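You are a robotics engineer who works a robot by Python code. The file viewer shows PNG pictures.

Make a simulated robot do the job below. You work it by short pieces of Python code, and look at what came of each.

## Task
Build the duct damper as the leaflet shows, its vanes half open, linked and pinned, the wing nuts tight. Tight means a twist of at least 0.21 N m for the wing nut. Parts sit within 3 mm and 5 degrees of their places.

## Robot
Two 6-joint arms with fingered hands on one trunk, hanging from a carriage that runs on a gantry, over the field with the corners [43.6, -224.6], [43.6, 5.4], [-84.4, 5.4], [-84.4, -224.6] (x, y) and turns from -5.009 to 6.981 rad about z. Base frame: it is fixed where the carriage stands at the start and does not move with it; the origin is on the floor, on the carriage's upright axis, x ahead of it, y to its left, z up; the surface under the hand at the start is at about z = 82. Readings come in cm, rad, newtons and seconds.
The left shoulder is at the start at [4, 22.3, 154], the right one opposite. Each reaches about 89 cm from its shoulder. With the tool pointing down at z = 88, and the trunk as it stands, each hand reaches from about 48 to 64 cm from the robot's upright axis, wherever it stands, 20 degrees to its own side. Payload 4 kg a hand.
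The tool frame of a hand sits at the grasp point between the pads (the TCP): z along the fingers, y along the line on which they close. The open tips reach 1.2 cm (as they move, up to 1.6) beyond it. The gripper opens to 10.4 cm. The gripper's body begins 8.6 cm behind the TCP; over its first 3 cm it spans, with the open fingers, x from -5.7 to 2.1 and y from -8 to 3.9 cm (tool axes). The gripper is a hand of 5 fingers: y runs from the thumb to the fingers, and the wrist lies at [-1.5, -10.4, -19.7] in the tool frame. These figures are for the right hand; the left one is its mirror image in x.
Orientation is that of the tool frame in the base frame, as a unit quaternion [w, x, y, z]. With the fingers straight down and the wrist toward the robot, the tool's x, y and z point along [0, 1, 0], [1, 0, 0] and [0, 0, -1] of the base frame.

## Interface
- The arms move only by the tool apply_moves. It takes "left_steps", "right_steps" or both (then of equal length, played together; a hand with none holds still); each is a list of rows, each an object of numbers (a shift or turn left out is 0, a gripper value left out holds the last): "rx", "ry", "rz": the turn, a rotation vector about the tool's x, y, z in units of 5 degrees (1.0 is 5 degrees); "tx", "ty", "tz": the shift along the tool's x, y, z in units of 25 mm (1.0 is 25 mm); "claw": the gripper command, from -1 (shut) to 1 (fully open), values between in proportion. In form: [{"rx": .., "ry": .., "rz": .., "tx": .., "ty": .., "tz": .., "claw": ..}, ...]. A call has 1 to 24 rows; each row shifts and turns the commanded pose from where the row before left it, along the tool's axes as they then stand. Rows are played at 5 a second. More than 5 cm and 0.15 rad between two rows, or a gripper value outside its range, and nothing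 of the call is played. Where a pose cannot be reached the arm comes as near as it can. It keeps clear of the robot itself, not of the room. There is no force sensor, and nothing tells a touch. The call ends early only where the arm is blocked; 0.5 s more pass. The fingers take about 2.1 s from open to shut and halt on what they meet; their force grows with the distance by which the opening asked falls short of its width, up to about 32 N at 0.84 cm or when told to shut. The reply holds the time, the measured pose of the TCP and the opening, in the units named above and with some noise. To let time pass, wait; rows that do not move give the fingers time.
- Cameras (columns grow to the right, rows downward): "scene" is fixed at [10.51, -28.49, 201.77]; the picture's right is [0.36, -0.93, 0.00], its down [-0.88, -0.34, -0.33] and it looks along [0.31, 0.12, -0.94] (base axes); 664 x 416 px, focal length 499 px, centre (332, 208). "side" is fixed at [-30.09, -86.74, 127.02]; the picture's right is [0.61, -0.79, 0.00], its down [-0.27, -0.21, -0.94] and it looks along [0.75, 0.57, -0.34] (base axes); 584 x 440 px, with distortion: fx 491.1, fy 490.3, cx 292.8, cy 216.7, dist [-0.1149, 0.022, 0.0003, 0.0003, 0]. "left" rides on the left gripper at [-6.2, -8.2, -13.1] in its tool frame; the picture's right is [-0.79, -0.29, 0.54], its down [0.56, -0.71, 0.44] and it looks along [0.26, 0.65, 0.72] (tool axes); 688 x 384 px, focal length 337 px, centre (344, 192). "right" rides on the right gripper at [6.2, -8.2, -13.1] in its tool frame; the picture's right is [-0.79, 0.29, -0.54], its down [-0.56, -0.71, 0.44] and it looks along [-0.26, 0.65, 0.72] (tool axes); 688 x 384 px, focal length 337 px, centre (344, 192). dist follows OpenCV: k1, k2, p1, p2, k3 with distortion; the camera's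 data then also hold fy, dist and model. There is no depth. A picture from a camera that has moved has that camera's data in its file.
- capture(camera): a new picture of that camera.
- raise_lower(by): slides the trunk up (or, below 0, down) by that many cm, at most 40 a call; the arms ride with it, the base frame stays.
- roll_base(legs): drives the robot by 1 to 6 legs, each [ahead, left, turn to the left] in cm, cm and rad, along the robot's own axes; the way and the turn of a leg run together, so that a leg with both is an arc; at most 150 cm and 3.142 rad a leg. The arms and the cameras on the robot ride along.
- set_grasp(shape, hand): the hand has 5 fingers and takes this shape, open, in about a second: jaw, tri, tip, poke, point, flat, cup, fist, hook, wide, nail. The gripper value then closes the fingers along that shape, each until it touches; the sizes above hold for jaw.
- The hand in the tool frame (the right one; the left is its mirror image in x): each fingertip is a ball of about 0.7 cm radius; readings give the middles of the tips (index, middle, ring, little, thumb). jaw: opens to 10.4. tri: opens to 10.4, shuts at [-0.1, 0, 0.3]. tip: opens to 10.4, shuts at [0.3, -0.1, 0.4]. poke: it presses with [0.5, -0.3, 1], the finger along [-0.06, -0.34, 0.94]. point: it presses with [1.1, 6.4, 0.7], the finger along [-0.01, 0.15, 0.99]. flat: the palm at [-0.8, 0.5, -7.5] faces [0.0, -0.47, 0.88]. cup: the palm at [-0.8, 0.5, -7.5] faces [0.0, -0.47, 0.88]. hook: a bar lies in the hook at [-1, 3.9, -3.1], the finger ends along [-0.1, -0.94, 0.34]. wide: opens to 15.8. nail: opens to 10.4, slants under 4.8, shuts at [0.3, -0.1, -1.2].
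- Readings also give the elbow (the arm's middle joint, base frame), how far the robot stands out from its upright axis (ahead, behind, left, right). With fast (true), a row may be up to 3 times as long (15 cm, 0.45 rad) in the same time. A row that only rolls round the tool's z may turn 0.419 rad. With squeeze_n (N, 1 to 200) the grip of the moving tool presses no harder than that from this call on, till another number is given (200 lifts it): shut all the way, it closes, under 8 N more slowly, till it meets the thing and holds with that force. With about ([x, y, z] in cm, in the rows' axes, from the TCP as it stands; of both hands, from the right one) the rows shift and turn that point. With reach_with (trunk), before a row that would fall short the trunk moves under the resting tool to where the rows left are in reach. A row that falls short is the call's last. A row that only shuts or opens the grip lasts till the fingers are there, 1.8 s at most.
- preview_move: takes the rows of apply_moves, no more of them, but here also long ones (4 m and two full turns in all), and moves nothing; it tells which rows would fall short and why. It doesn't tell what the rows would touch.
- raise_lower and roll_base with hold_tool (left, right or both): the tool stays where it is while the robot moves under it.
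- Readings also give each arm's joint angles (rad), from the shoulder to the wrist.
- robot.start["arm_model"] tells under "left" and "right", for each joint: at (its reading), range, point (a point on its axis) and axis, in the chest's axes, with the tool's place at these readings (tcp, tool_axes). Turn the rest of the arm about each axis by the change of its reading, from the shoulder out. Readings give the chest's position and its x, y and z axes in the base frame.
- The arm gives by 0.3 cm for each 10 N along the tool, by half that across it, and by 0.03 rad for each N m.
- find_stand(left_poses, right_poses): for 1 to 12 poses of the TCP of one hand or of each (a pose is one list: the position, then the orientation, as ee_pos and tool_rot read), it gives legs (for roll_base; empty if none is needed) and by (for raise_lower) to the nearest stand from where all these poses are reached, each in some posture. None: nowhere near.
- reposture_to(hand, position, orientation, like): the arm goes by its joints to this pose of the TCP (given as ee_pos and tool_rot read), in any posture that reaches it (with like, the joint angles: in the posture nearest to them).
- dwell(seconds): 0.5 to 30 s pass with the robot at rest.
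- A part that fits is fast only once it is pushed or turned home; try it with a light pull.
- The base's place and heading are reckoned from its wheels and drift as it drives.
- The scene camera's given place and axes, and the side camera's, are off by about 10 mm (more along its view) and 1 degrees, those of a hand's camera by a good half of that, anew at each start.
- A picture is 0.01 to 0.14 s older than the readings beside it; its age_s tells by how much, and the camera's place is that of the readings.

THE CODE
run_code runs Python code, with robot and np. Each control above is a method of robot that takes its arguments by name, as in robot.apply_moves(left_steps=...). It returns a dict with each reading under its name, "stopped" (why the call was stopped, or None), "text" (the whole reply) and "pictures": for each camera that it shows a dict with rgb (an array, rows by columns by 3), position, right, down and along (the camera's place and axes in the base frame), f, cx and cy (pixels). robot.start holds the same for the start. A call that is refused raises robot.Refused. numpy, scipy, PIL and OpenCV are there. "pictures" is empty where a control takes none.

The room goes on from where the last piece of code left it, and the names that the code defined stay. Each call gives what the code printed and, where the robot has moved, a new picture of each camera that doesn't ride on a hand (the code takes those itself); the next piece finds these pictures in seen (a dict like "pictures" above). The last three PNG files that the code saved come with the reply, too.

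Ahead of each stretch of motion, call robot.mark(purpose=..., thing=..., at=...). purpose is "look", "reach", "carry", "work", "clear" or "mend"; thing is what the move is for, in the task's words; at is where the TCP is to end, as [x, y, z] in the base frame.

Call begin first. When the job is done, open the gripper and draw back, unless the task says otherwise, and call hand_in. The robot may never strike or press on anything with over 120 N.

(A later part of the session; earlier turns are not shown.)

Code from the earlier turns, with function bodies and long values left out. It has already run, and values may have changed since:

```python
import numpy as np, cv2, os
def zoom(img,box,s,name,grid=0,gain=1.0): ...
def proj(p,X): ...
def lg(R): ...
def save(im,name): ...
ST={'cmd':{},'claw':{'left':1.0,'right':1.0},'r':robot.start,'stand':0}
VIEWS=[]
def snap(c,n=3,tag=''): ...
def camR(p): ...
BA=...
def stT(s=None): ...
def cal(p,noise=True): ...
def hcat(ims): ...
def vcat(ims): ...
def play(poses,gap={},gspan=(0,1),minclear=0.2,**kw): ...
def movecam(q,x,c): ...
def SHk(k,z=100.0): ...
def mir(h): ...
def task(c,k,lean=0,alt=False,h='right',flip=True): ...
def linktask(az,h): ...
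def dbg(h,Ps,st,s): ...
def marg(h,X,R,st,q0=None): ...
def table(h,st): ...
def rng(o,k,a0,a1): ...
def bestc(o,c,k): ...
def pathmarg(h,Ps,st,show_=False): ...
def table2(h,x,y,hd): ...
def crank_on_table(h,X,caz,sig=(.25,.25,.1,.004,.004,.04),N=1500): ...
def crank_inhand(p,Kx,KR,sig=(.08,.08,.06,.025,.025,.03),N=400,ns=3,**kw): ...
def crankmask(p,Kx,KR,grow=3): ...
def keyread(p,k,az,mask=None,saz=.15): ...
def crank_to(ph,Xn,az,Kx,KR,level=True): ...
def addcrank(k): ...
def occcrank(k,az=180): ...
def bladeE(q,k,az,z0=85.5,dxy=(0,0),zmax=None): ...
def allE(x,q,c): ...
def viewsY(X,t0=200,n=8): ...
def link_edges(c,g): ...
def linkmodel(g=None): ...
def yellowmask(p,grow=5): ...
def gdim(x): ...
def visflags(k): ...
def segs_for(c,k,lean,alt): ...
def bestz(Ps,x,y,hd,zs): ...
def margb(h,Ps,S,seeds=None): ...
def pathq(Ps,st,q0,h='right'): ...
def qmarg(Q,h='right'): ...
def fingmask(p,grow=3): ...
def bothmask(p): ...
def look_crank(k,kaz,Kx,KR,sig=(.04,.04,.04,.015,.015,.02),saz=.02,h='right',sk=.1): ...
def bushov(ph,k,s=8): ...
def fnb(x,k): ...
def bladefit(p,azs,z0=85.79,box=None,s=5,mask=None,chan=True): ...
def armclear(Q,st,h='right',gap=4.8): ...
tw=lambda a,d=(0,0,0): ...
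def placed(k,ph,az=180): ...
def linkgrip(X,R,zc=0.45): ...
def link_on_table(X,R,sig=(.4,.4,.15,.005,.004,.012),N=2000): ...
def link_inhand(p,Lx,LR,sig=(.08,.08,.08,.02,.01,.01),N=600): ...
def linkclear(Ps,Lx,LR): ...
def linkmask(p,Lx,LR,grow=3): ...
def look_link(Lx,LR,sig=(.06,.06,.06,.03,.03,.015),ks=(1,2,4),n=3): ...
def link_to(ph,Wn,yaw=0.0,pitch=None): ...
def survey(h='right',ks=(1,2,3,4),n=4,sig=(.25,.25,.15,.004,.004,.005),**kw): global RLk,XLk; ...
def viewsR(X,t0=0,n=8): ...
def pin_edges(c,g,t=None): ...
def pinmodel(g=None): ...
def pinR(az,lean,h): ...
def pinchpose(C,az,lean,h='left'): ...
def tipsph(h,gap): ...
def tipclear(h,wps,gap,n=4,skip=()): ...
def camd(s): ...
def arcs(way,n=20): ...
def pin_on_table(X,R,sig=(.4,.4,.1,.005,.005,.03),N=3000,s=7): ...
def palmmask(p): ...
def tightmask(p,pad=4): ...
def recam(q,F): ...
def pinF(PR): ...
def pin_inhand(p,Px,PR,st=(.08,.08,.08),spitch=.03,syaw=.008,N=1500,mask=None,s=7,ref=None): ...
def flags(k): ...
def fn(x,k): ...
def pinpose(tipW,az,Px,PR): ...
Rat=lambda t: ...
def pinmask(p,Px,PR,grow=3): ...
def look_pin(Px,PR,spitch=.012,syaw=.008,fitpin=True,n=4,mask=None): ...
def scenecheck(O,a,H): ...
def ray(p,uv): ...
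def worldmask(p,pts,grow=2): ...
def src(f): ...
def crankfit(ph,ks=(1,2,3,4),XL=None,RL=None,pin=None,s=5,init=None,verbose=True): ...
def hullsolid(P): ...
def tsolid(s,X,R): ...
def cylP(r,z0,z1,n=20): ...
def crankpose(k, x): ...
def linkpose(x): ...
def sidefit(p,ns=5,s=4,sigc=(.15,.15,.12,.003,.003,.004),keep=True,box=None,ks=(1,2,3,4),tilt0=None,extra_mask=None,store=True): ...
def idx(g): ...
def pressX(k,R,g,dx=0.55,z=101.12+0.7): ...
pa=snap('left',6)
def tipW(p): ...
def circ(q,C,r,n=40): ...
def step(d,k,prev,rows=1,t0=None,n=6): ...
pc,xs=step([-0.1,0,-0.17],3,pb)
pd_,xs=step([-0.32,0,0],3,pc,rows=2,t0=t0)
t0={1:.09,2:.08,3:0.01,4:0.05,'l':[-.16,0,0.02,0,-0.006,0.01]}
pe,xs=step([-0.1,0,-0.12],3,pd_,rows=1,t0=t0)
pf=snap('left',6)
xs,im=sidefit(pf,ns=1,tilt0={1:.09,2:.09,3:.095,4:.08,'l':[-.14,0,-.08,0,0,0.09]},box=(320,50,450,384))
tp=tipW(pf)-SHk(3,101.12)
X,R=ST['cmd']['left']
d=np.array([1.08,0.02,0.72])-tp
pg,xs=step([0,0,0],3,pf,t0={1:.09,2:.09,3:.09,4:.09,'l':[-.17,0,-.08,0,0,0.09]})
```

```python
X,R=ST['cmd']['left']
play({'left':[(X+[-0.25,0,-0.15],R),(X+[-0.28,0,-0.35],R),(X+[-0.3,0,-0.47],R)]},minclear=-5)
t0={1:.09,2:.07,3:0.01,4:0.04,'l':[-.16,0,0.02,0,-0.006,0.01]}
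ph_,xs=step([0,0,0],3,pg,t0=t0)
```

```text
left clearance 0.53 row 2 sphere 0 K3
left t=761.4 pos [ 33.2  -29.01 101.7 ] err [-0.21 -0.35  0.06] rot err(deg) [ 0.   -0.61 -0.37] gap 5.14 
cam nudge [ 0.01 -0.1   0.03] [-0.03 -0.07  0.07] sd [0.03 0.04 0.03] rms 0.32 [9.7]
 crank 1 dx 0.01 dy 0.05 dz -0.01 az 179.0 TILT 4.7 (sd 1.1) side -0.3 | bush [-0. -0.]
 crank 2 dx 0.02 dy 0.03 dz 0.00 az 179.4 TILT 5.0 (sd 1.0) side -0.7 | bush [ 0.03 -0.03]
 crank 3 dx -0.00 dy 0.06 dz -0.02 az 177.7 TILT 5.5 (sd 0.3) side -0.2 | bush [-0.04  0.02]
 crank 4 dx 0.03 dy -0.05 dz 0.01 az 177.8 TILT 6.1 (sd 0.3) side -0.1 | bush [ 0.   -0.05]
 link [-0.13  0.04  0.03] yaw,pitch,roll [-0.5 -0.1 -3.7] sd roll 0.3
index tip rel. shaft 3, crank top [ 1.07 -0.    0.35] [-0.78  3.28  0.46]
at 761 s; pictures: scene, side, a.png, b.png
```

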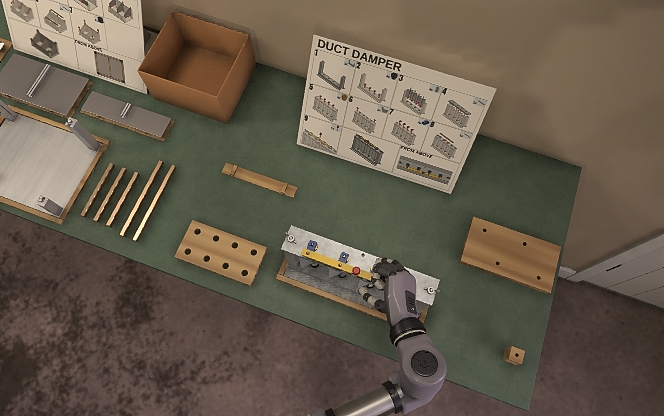

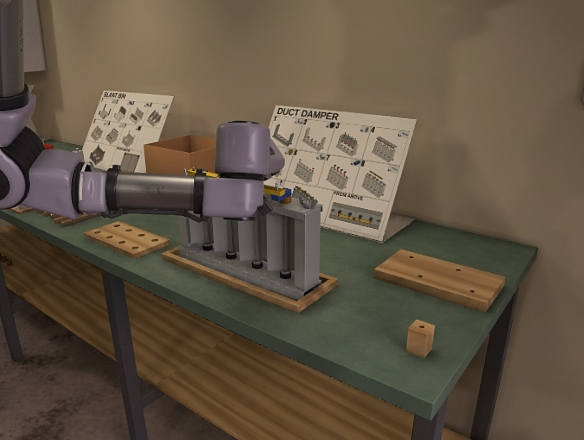

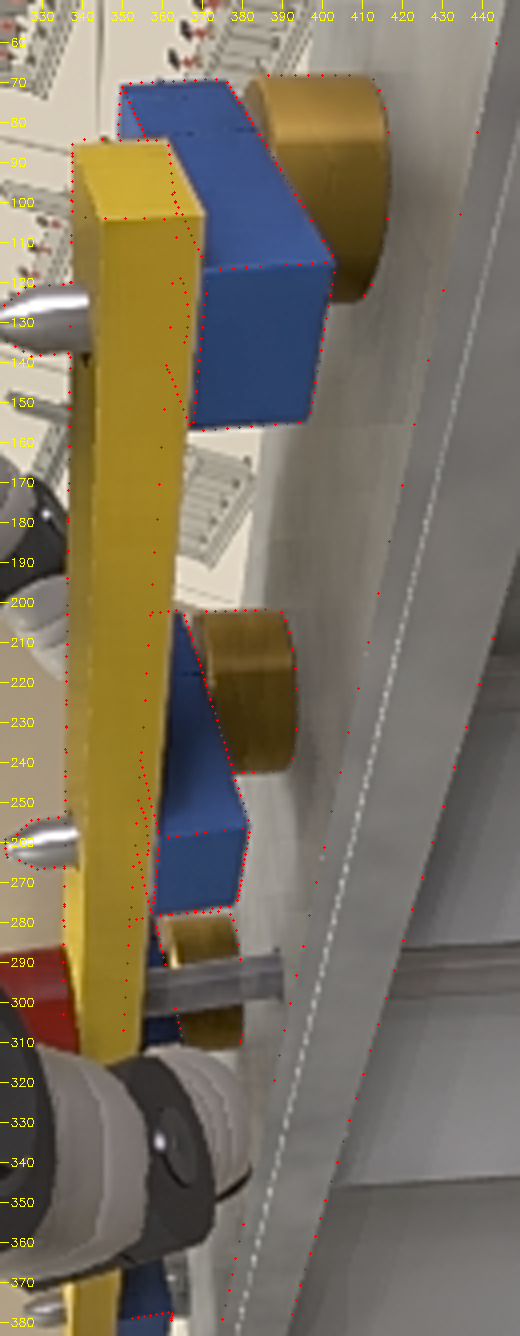

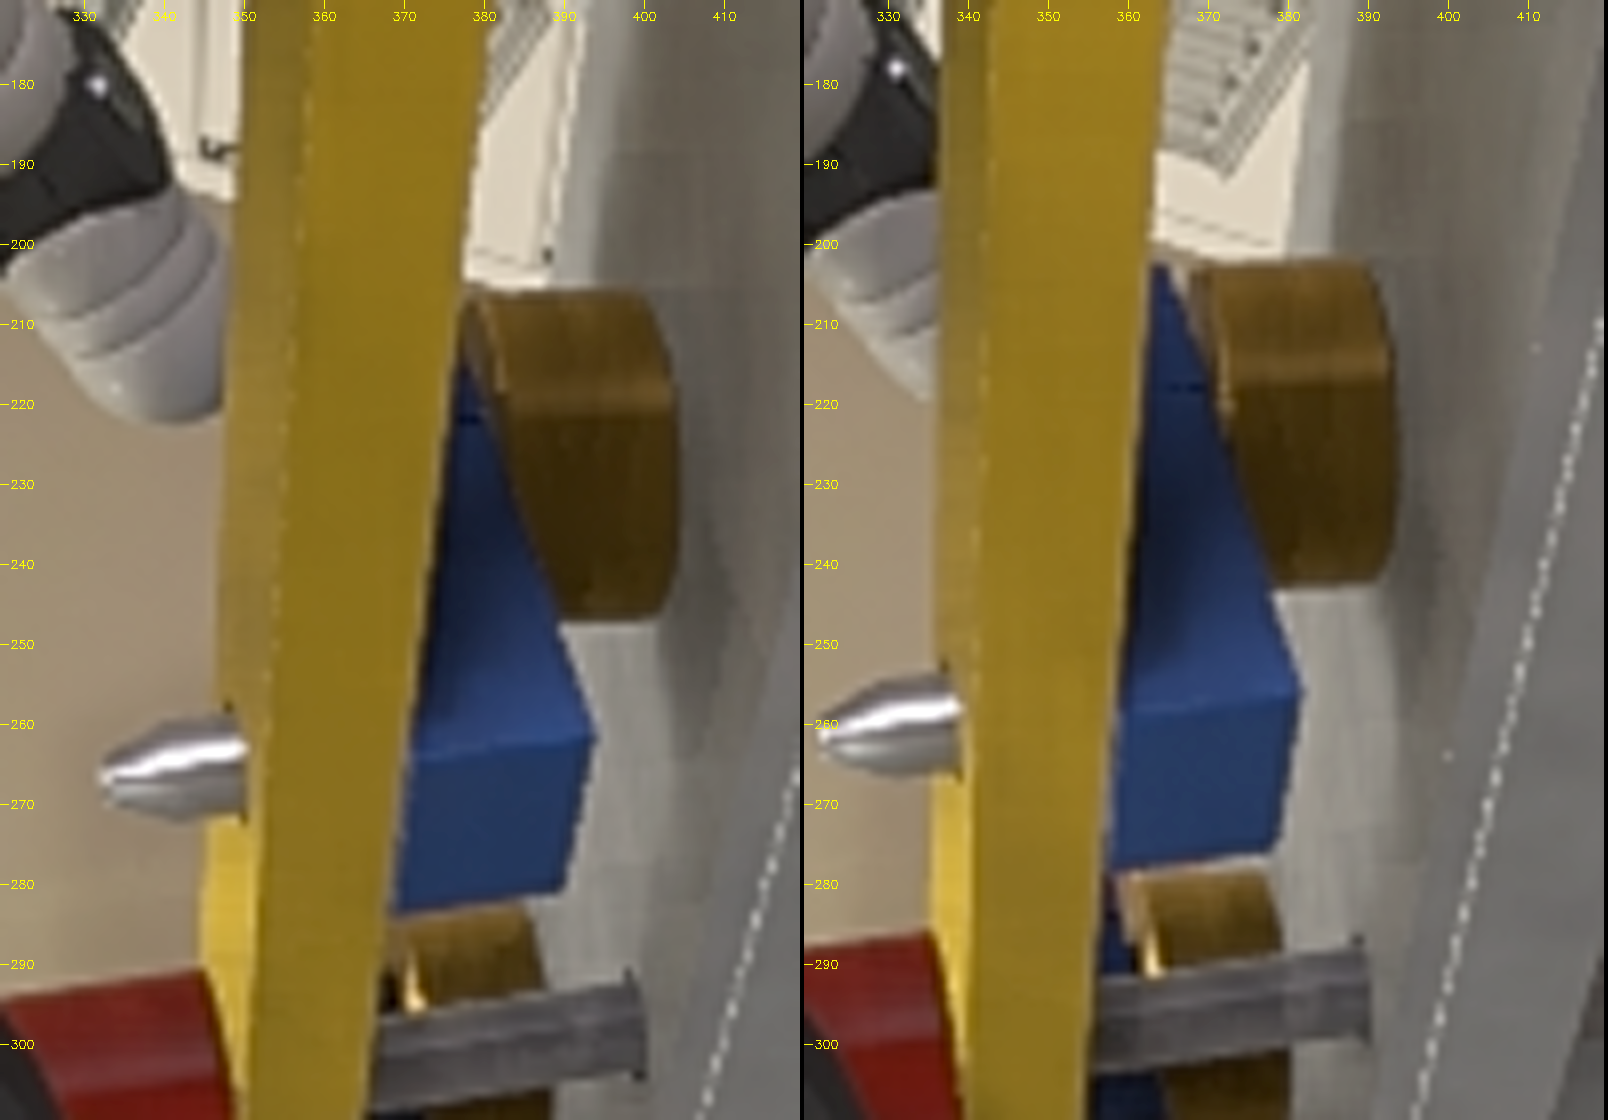

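```python
X,R=ST['cmd']['left']
play({'left':[(X+[0,0,0.38],R),(X+[-0.16,0,0.38],R),(X+[-0.16,0,0.15],R),(X+[-0.16,0,-0.03],R)]},minclear=-5)
t0={1:.09,2:.07,3:0.0,4:0.04,'l':[-.16,0,0.02,0,-0.006,0.0]}
pi_,xs=step([0,0,0],3,ph_,t0=t0)
```

```text
left clearance 0.45 row 3 sphere 0 K3
left t=762.7 pos [ 33.14 -28.86 101.77] err [-0.11 -0.2   0.16] rot err(deg) [-0.04 -0.64 -0.3 ] gap 5.16 
cam nudge [-0.07  0.2  -0.12] [ 0.07 -0.14  0.11] sd [0.04 0.04 0.03] rms 0.32 [9.8]
 crank 1 dx -0.00 dy 0.05 dz -0.01 az 179.0 TILT 4.3 (sd 0.8) side -0.4 | bush [0. 0.]
 crank 2 dx 0.02 dy 0.01 dz -0.01 az 179.9 TILT 5.1 (sd 1.1) side -0.4 | bush [ 0. -0.]
 crank 3 dx -0.01 dy 0.01 dz -0.02 az 177.7 TILT -0.0 (sd 0.2) side -0.1 | bush [-0.02 -0.02]
 crank 4 dx -0.10 dy -0.13 dz -0.01 az 172.6 TILT 0.3 (sd 0.3) side -0.5 | bush [-0.04  0.05]
 link [-0.13 -0.09  0.03] yaw,pitch,roll [-0.  -0.3  0.3] sd roll 0.3
index tip rel. shaft 3, crank top [0.8  0.02 0.38] [-0.81  3.14  0.49]
at 763 s; pictures: scene, side, a.png, b.png
```

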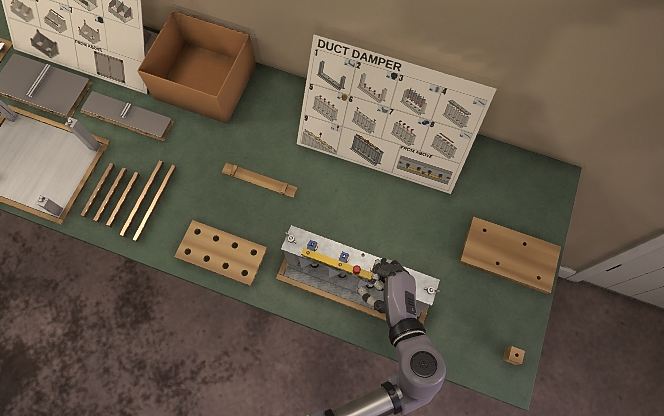

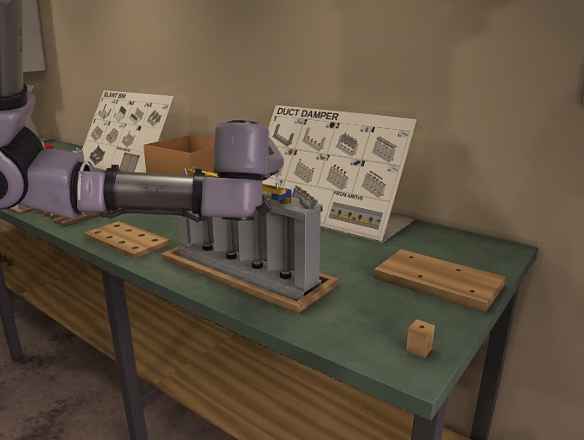

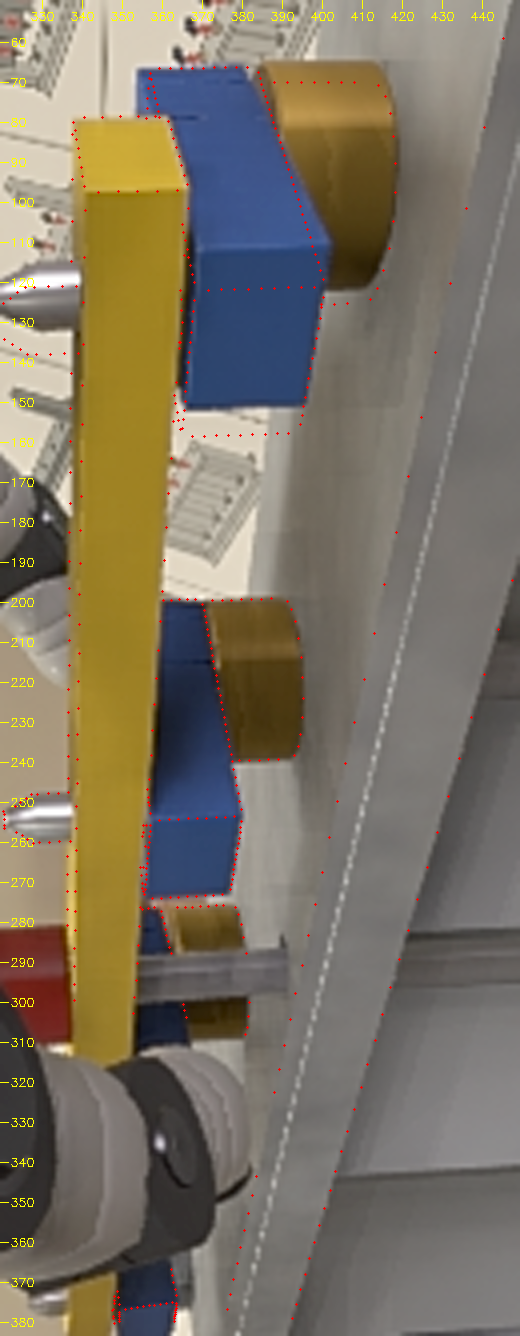

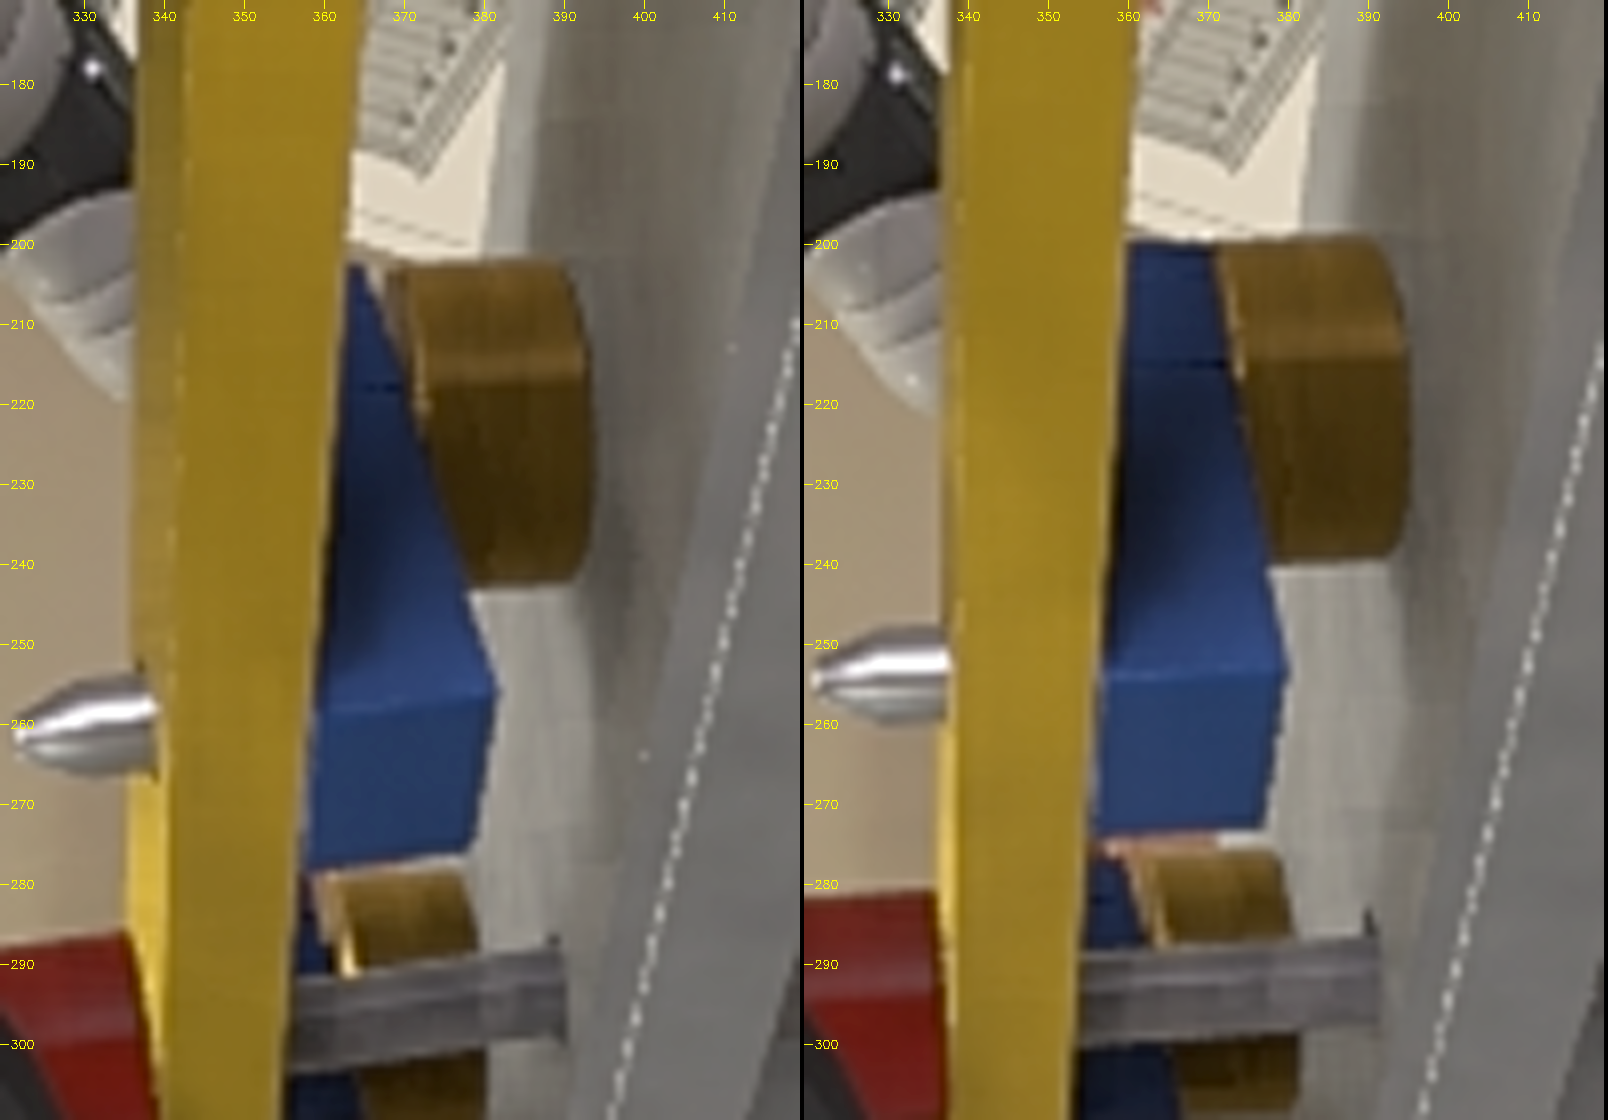

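```python
BA['view'][pi_['id']]=BA['view'][pe['id']].copy()
xs,im=sidefit(pi_,ns=2,tilt0=t0,box=(320,50,450,384))
pj,xs=step([-0.3,0,-0.02],3,pi_,rows=2,t0=t0)
```

```text
cam nudge [-0.06  0.13 -0.08] [ 0.03 -0.07  0.07] sd [0.03 0.04 0.03] rms 0.30 [11.   9.9]
 crank 1 dx 0.01 dy 0.05 dz -0.01 az 179.3 TILT 4.7 (sd 0.8) side -0.3 | bush [0. 0.]
 crank 2 dx 0.01 dy 0.02 dz -0.01 az 179.8 TILT 4.8 (sd 1.0) side -0.4 | bush [-0.  0.]
 crank 3 dx -0.02 dy 0.05 dz -0.02 az 177.7 TILT -0.0 (sd 0.2) side -0.2 | bush [-0.05  0.01]
 crank 4 dx -0.00 dy -0.05 dz 0.01 az 178.2 TILT 2.4 (sd 0.2) side -0.1 | bush [-0.   -0.06]
 link [-0.15 -0.01  0.01] yaw,pitch,roll [-0.1 -0.3 -0. ] sd roll 0.3
left clearance 0.30 row 1 sphere 0 K3
left t=763.6 pos [ 32.7  -28.85 101.88] err [-0.25 -0.19  0.29] rot err(deg) [-0.09 -0.75 -0.27] gap 5.17 
cam nudge [ 0.26  0.03 -0.05] [-0.07  0.07 -0.08] sd [0.04 0.04 0.03] rms 0.33 [8.]
 crank 1 dx 0.03 dy 0.05 dz -0.01 az 179.4 TILT 2.9 (sd 4.0) side -0.3 | bush [-0. -0.]
 crank 2 dx -0.03 dy 0.03 dz -0.01 az 180.0 TILT 5.0 (sd 0.8) side -0.3 | bush [-0.01  0.01]
 crank 3 dx 0.04 dy -0.04 dz -0.02 az 180.5 TILT 1.3 (sd 0.4) side -0.5 | bush [-0.08  0.08]
 crank 4 dx 0.10 dy -0.11 dz 0.03 az 179.7 TILT 1.7 (sd 0.3) side -0.9 | bush [ 0.02 -0.05]
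 link [-0.1  -0.11 -0.04] yaw,pitch,roll [ 0.2 -0.2 -0.3] sd roll 0.4
index tip rel. shaft 3, crank top [0.69 0.28 0.4 ] [-0.79  3.17  0.42]
at 764 s; pictures: scene, side, a.png, b.png
```

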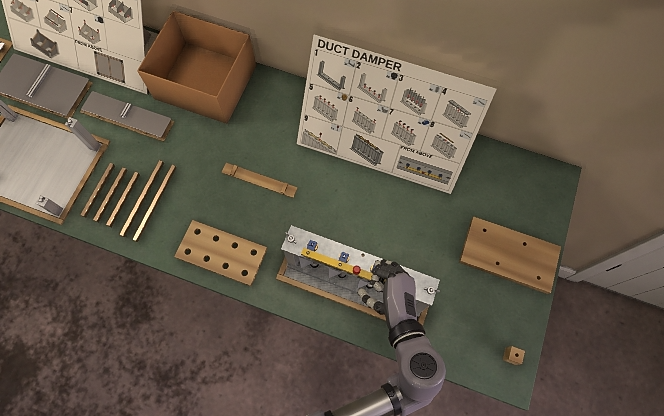

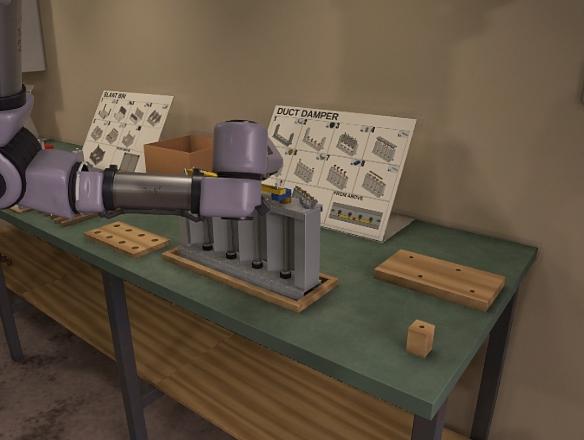

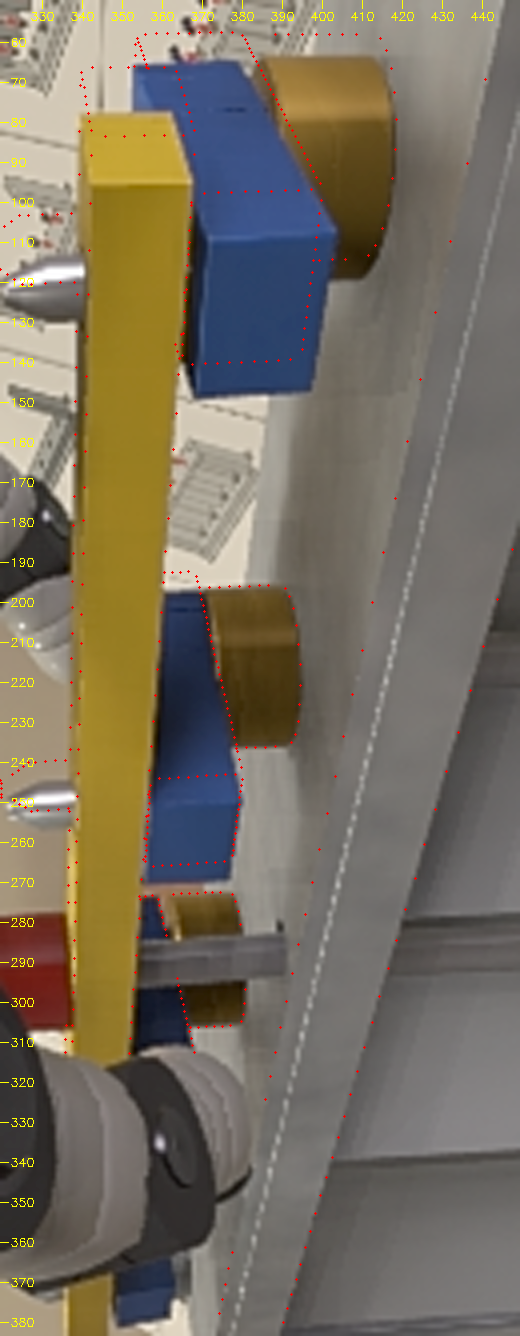

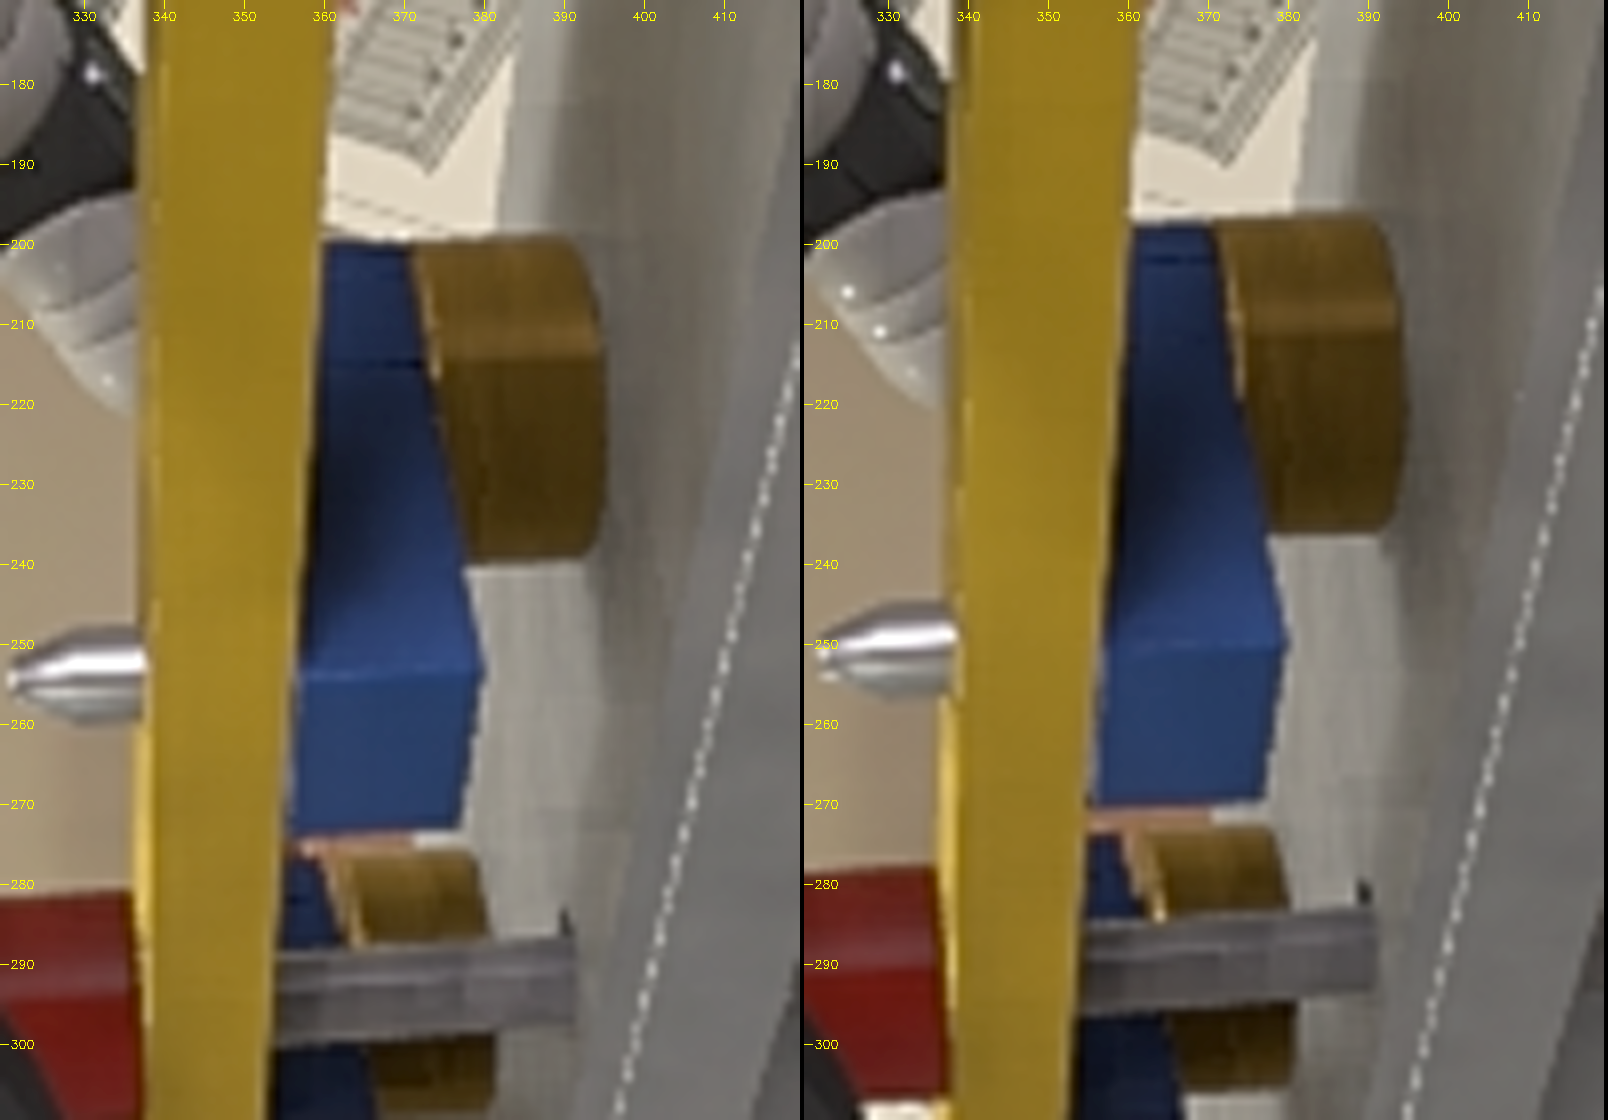

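```python
def copyview(p,src_,dX=np.zeros(3)):
    # give p the camera pose of src_ shifted by dX
    q2=movecam(cal(src_),np.r_[dX,0,0,0],cal(src_)['position']);q0=cal(p,noise=False);A,_=stT(p['stand']);BA['view'][p['id']]=np.r_[A.T@(q2['position']-q0['position']),A.T@lg(camR(q2)@camR(q0).T)]
copyview(pj,pi_,np.array([-0.2,0,0]))
xs,im=sidefit(pj,ns=2,tilt0={**t0,4:0.07},box=(320,50,450,384));save(im,'a.png');print(tipW(pj)-SHk(3,101.12))
def vedge(rgb,u0,u1,v0,v1):
    a=np.sqrt(rgb[v0:v1,u0:u1].astype(float)).mean(1);g=np.linalg.norm(np.diff(a,axis=0),axis=1);i=g.argmax();w=g[max(i-2,0):i+3]**2;return v0+0.5+(np.arange(max(i-2,0),i+3)[:len(w)]*w).sum()/w.sum()
for n,v,u in (('pc',pc,370),('pd',pd_,370),('pe',pe,369),('pi',pi_,370),('pj',pj,370)):
    a_=vedge(v['rgb'],u-4,u-1,190,206);b_=vedge(v['rgb'],u+5,u+8,190,206);print(n,'crank rear %.2f bush %.2f diff %.2f'%(a_,b_,a_-b_))
```

```text
cam nudge [-0.07 -0.05  0.05] [-0.14 -0.07  0.03] sd [0.03 0.04 0.03] rms 0.30 [11.  10.9]
 crank 1 dx 0.02 dy 0.05 dz -0.01 az 179.3 TILT 4.9 (sd 0.8) side -0.3 | bush [-0. -0.]
 crank 2 dx -0.00 dy 0.02 dz -0.01 az 179.9 TILT 5.7 (sd 0.9) side -0.4 | bush [-0.    0.01]
 crank 3 dx -0.05 dy 0.06 dz -0.03 az 177.7 TILT 0.0 (sd 0.3) side -0.1 | bush [-0.03  0.01]
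 crank 4 dx -0.01 dy -0.07 dz 0.01 az 178.2 TILT 4.5 (sd 0.3) side -0.4 | bush [-0.01 -0.06]
 link [-0.17  0.01  0.01] yaw,pitch,roll [-0.  -0.2 -0.1] sd roll 0.3
[0.57 0.03 0.45]
pc crank rear 197.83 bush 197.66 diff 0.16
pd crank rear 196.45 bush 196.12 diff 0.33
pe crank rear 194.78 bush 194.66 diff 0.13
pi crank rear 199.77 bush 199.42 diff 0.36
pj crank rear 197.06 bush 196.57 diff 0.49
at 764 s; pictures: a.png
```

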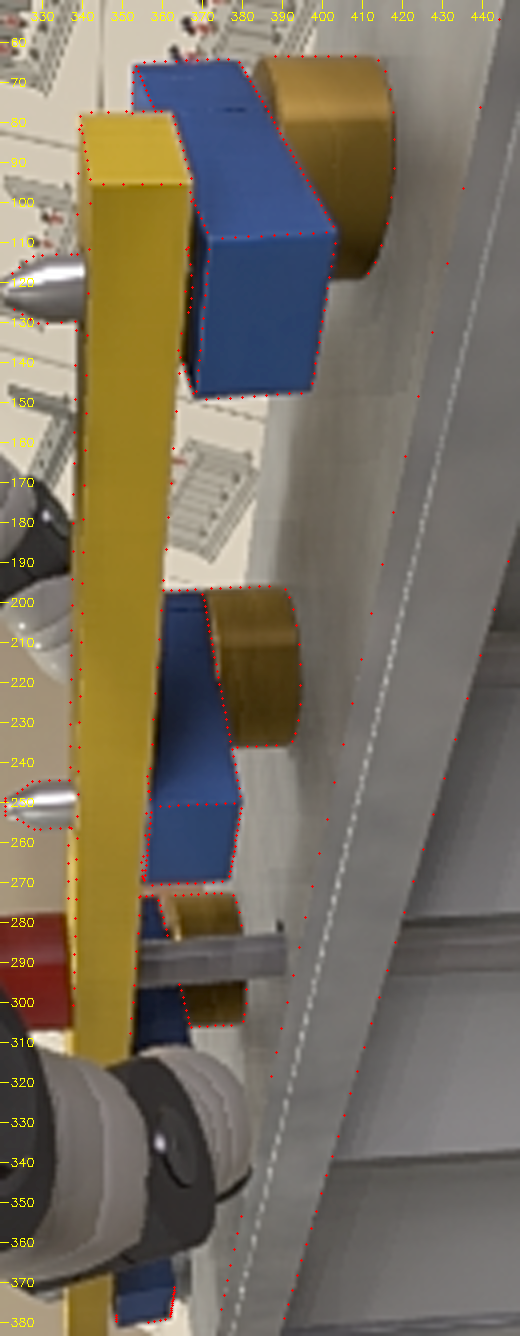

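```python
ims=[]
for i in range(300,404):
    v=VIEWS[i]
    if v['cam'] not in('left','right'): continue
    q=cal(v);pm=palmmask(v)
    for k in (1,2,3,4):
        P=SHk(k,100.6);d=P-q['position'];dist=np.linalg.norm(d);u=proj(q,P);el=np.degrees(np.arcsin(-d[2]/dist))
        if d@q['along']>3 and 30<u[0]<658 and 30<u[1]<354 and dist<24 and not pm[int(u[1]),int(u[0])]: ims.append((round(el),i,k,round(dist,1),round(np.degrees(np.arctan2(d[1],d[0])))))
ims.sort();print(ims[:40])
T=[]
for el,i,k,dist,az in ims[:12]:
    v=VIEWS[i];u=proj(cal(v),SHk(k,100.5));u0,v0=int(u[0]),int(u[1]);T.append(zoom(v['rgb'],(u0-28,v0-28,u0+28,v0+28),7,None,10,1.2))
save(vcat([hcat(T[j:j+4]) for j in range(0,len(T),4)]),'a.png')
```

```text
[(27, 364, 1, np.float64(21.3), -60), (31, 372, 1, np.float64(22.1), -58), (40, 334, 1, np.float64(20.0), -103), (40, 336, 1, np.float64(19.9), -102), (40, 337, 1, np.float64(20.0), -102), (40, 338, 1, np.float64(19.9), -102), (40, 339, 1, np.float64(19.9), -102), (40, 340, 1, np.float64(20.0), -102), (40, 341, 1, np.float64(19.9), -102), (41, 335, 1, np.float64(19.8), -103), (47, 390, 2, np.float64(19.9), 47), (50, 381, 1, np.float64(17.4), 85), (51, 380, 1, np.float64(17.8), 85), (51, 382, 1, np.float64(17.5), -38), (52, 401, 1, np.float64(19.2), 42), (53, 378, 1, np.float64(18.5), 86), (53, 379, 1, np.float64(18.5), 86), (54, 402, 1, np.float64(18.8), 38), (55, 390, 4, np.float64(17.7), -24), (55, 391, 4, np.float64(17.6), -29), (56, 377, 1, np.float64(19.8), 83), (56, 390, 3, np.float64(17.5), 18), (56, 392, 2, np.float64(22.4), 46), (57, 389, 4, np.float64(18.0), -115), (58, 383, 1, np.float64(20.6), -38), (58, 388, 4, np.float64(18.7), -115), (58, 391, 3, np.float64(17.1), 13), (60, 401, 2, np.float64(17.6), 5), (60, 402, 2, np.float64(17.5), -1),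 (60, 403, 1, np.float64(22.1), 38), (61, 302, 4, np.float64(14.2), -40), (61, 354, 1, np.float64(14.4), 43), (61, 392, 4, np.float64(21.1), -29), (62, 305, 4, np.float64(14.1), -39), (62, 309, 4, np.float64(14.0), -131), (62, 387, 4, np.float64(19.9), -108), (62, 400, 2, np.float64(17.9), -72), (63, 399, 2, np.float64(18.8), -73), (64, 306, 4, np.float64(13.6), -86), (64, 392, 3, np.float64(20.6), 13)]
at 764 s; pictures: a.png
```

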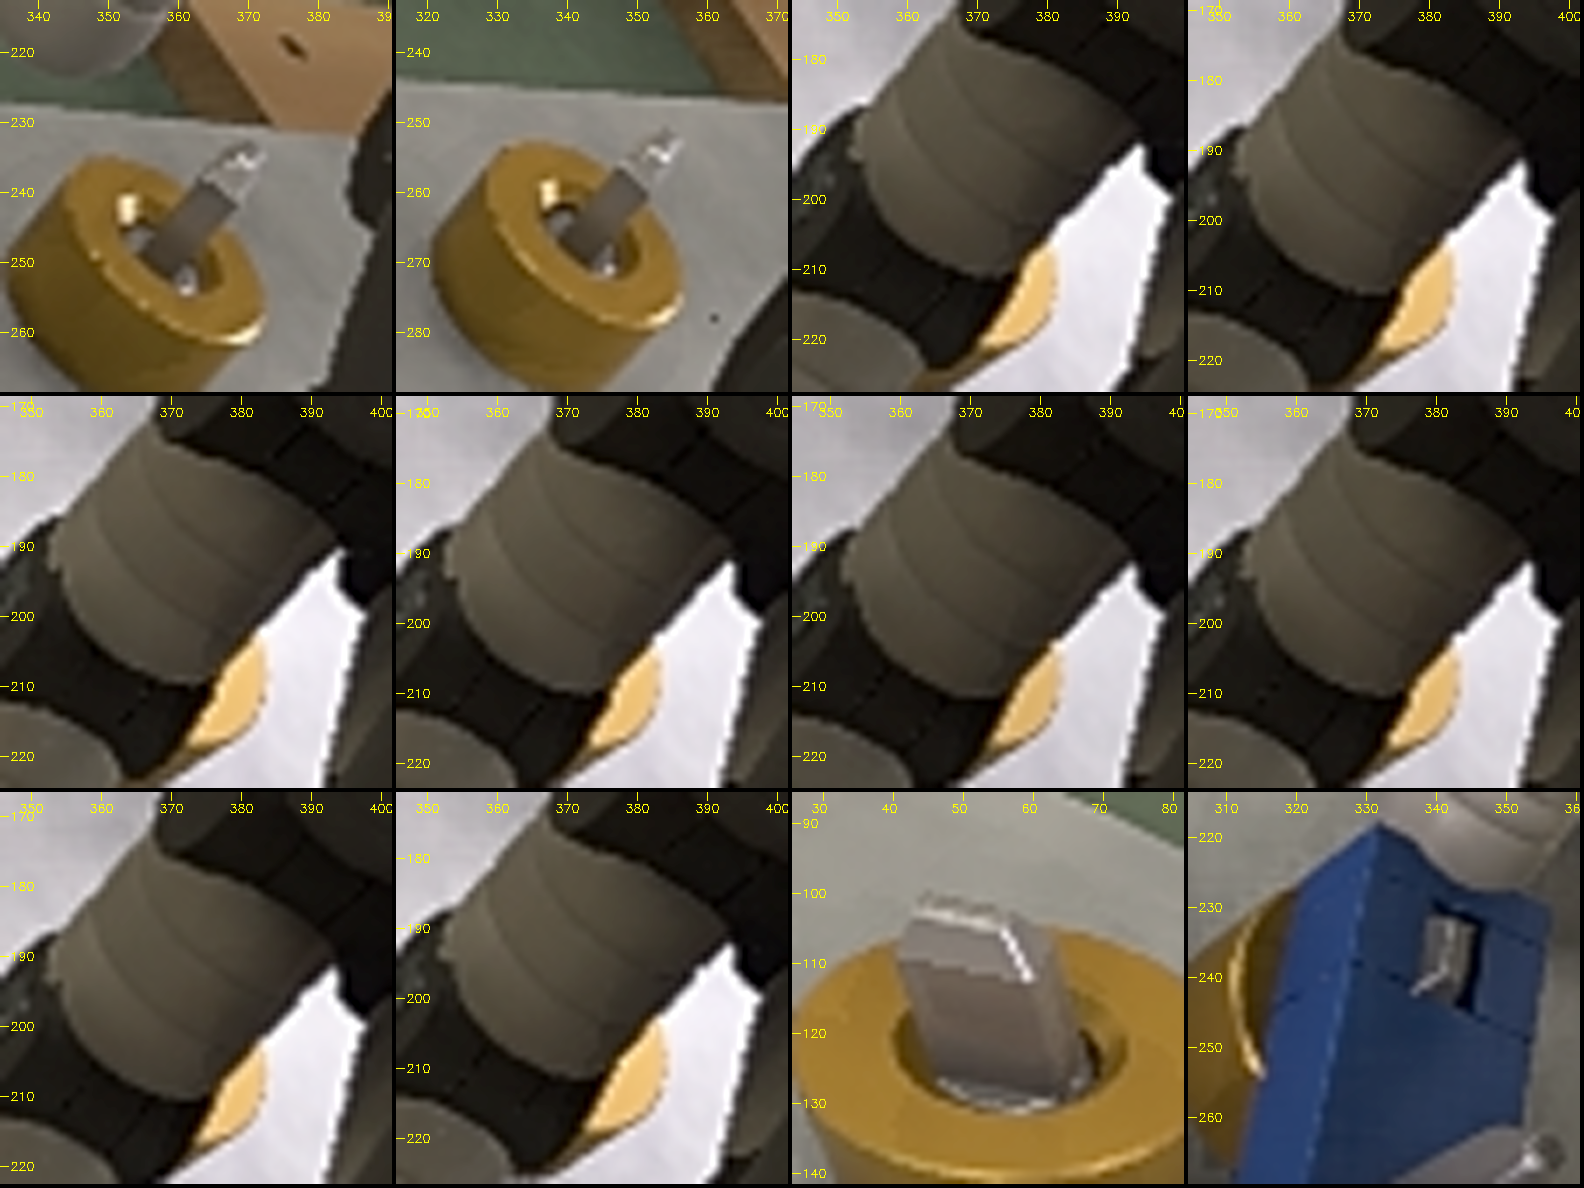

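```python
X,R=ST['cmd']['left']
play({'left':[(X+[-0.03,0,0.12],R),(X+[-0.05,0,0.26],R),(X+[-0.05,0,0.45],R),(X+[-0.05,0,0.75],R)]},minclear=-5)
pk=snap('left',6);copyview(pk,pj,np.array([-0.08,0,0.62]))
for tt,ll in ((0.03,[-.17,0,-0.02,0,-0.004,0.03]),(0.095,[-.17,0,-.08,0,0,0.09])):
    xs,im=sidefit(pk,ns=2,tilt0={1:.09,2:.09,3:tt,4:.09,'l':ll},box=(320,50,450,384),store=tt>0.05)
save(im,'a.png');print(tipW(pk)-SHk(3,101.12))
save(hcat([zoom(v['rgb'],(320,170,420,310),8,None,10,1.2) for v in(pj,pk)]),'b.png')
```

```text
left clearance 0.42 row 0 sphere 0 K3
left t=764.9 pos [ 32.65 -28.94 102.37] err [-0.25 -0.28  0.03] rot err(deg) [-0.09 -0.2  -0.27] gap 4.86 
cam nudge [-0.13  0.01 -0.05] [-0.05  0.11 -0.06] sd [0.03 0.04 0.03] rms 0.27 [10.8  9.2]
 crank 1 dx 0.01 dy 0.05 dz -0.01 az 179.2 TILT 6.6 (sd 0.7) side -0.4 | bush [-0. -0.]
 crank 2 dx 0.02 dy 0.00 dz -0.01 az 180.0 TILT 3.3 (sd 0.9) side -0.3 | bush [-0.02  0.02]
 crank 3 dx -0.01 dy 0.03 dz -0.01 az 177.6 TILT 6.3 (sd 0.4) side -0.4 | bush [-0.02  0.01]
 crank 4 dx -0.01 dy -0.07 dz 0.00 az 178.0 TILT 6.6 (sd 0.3) side -0.2 | bush [ 0.02 -0.06]
 link [-0.19  0.02 -0.1 ] yaw,pitch,roll [-0.1 -0.2  5.8] sd roll 0.4
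cam nudge [-0.13  0.01 -0.05] [-0.06  0.12 -0.06] sd [0.03 0.04 0.03] rms 0.27 [10.8  9.3]
 crank 1 dx 0.01 dy 0.05 dz -0.01 az 179.2 TILT 6.6 (sd 0.7) side -0.4 | bush [ 0. -0.]
 crank 2 dx 0.02 dy 0.01 dz -0.01 az 180.0 TILT 3.2 (sd 0.9) side -0.3 | bush [-0.02  0.02]
 crank 3 dx -0.01 dy 0.03 dz -0.01 az 177.6 TILT 6.3 (sd 0.4) side -0.4 | bush [-0.03  0.01]
 crank 4 dx -0.01 dy -0.07 dz 0.00 az 178.0 TILT 6.6 (sd 0.3) side -0.2 | bush [ 0.02 -0.06]
 link [-0.19  0.02 -0.1 ] yaw,pitch,roll [-0.1 -0.2  5.9] sd roll 0.4
[0.15 0.04 0.9 ]
at 765 s; pictures: scene, side, a.png, b.png
```

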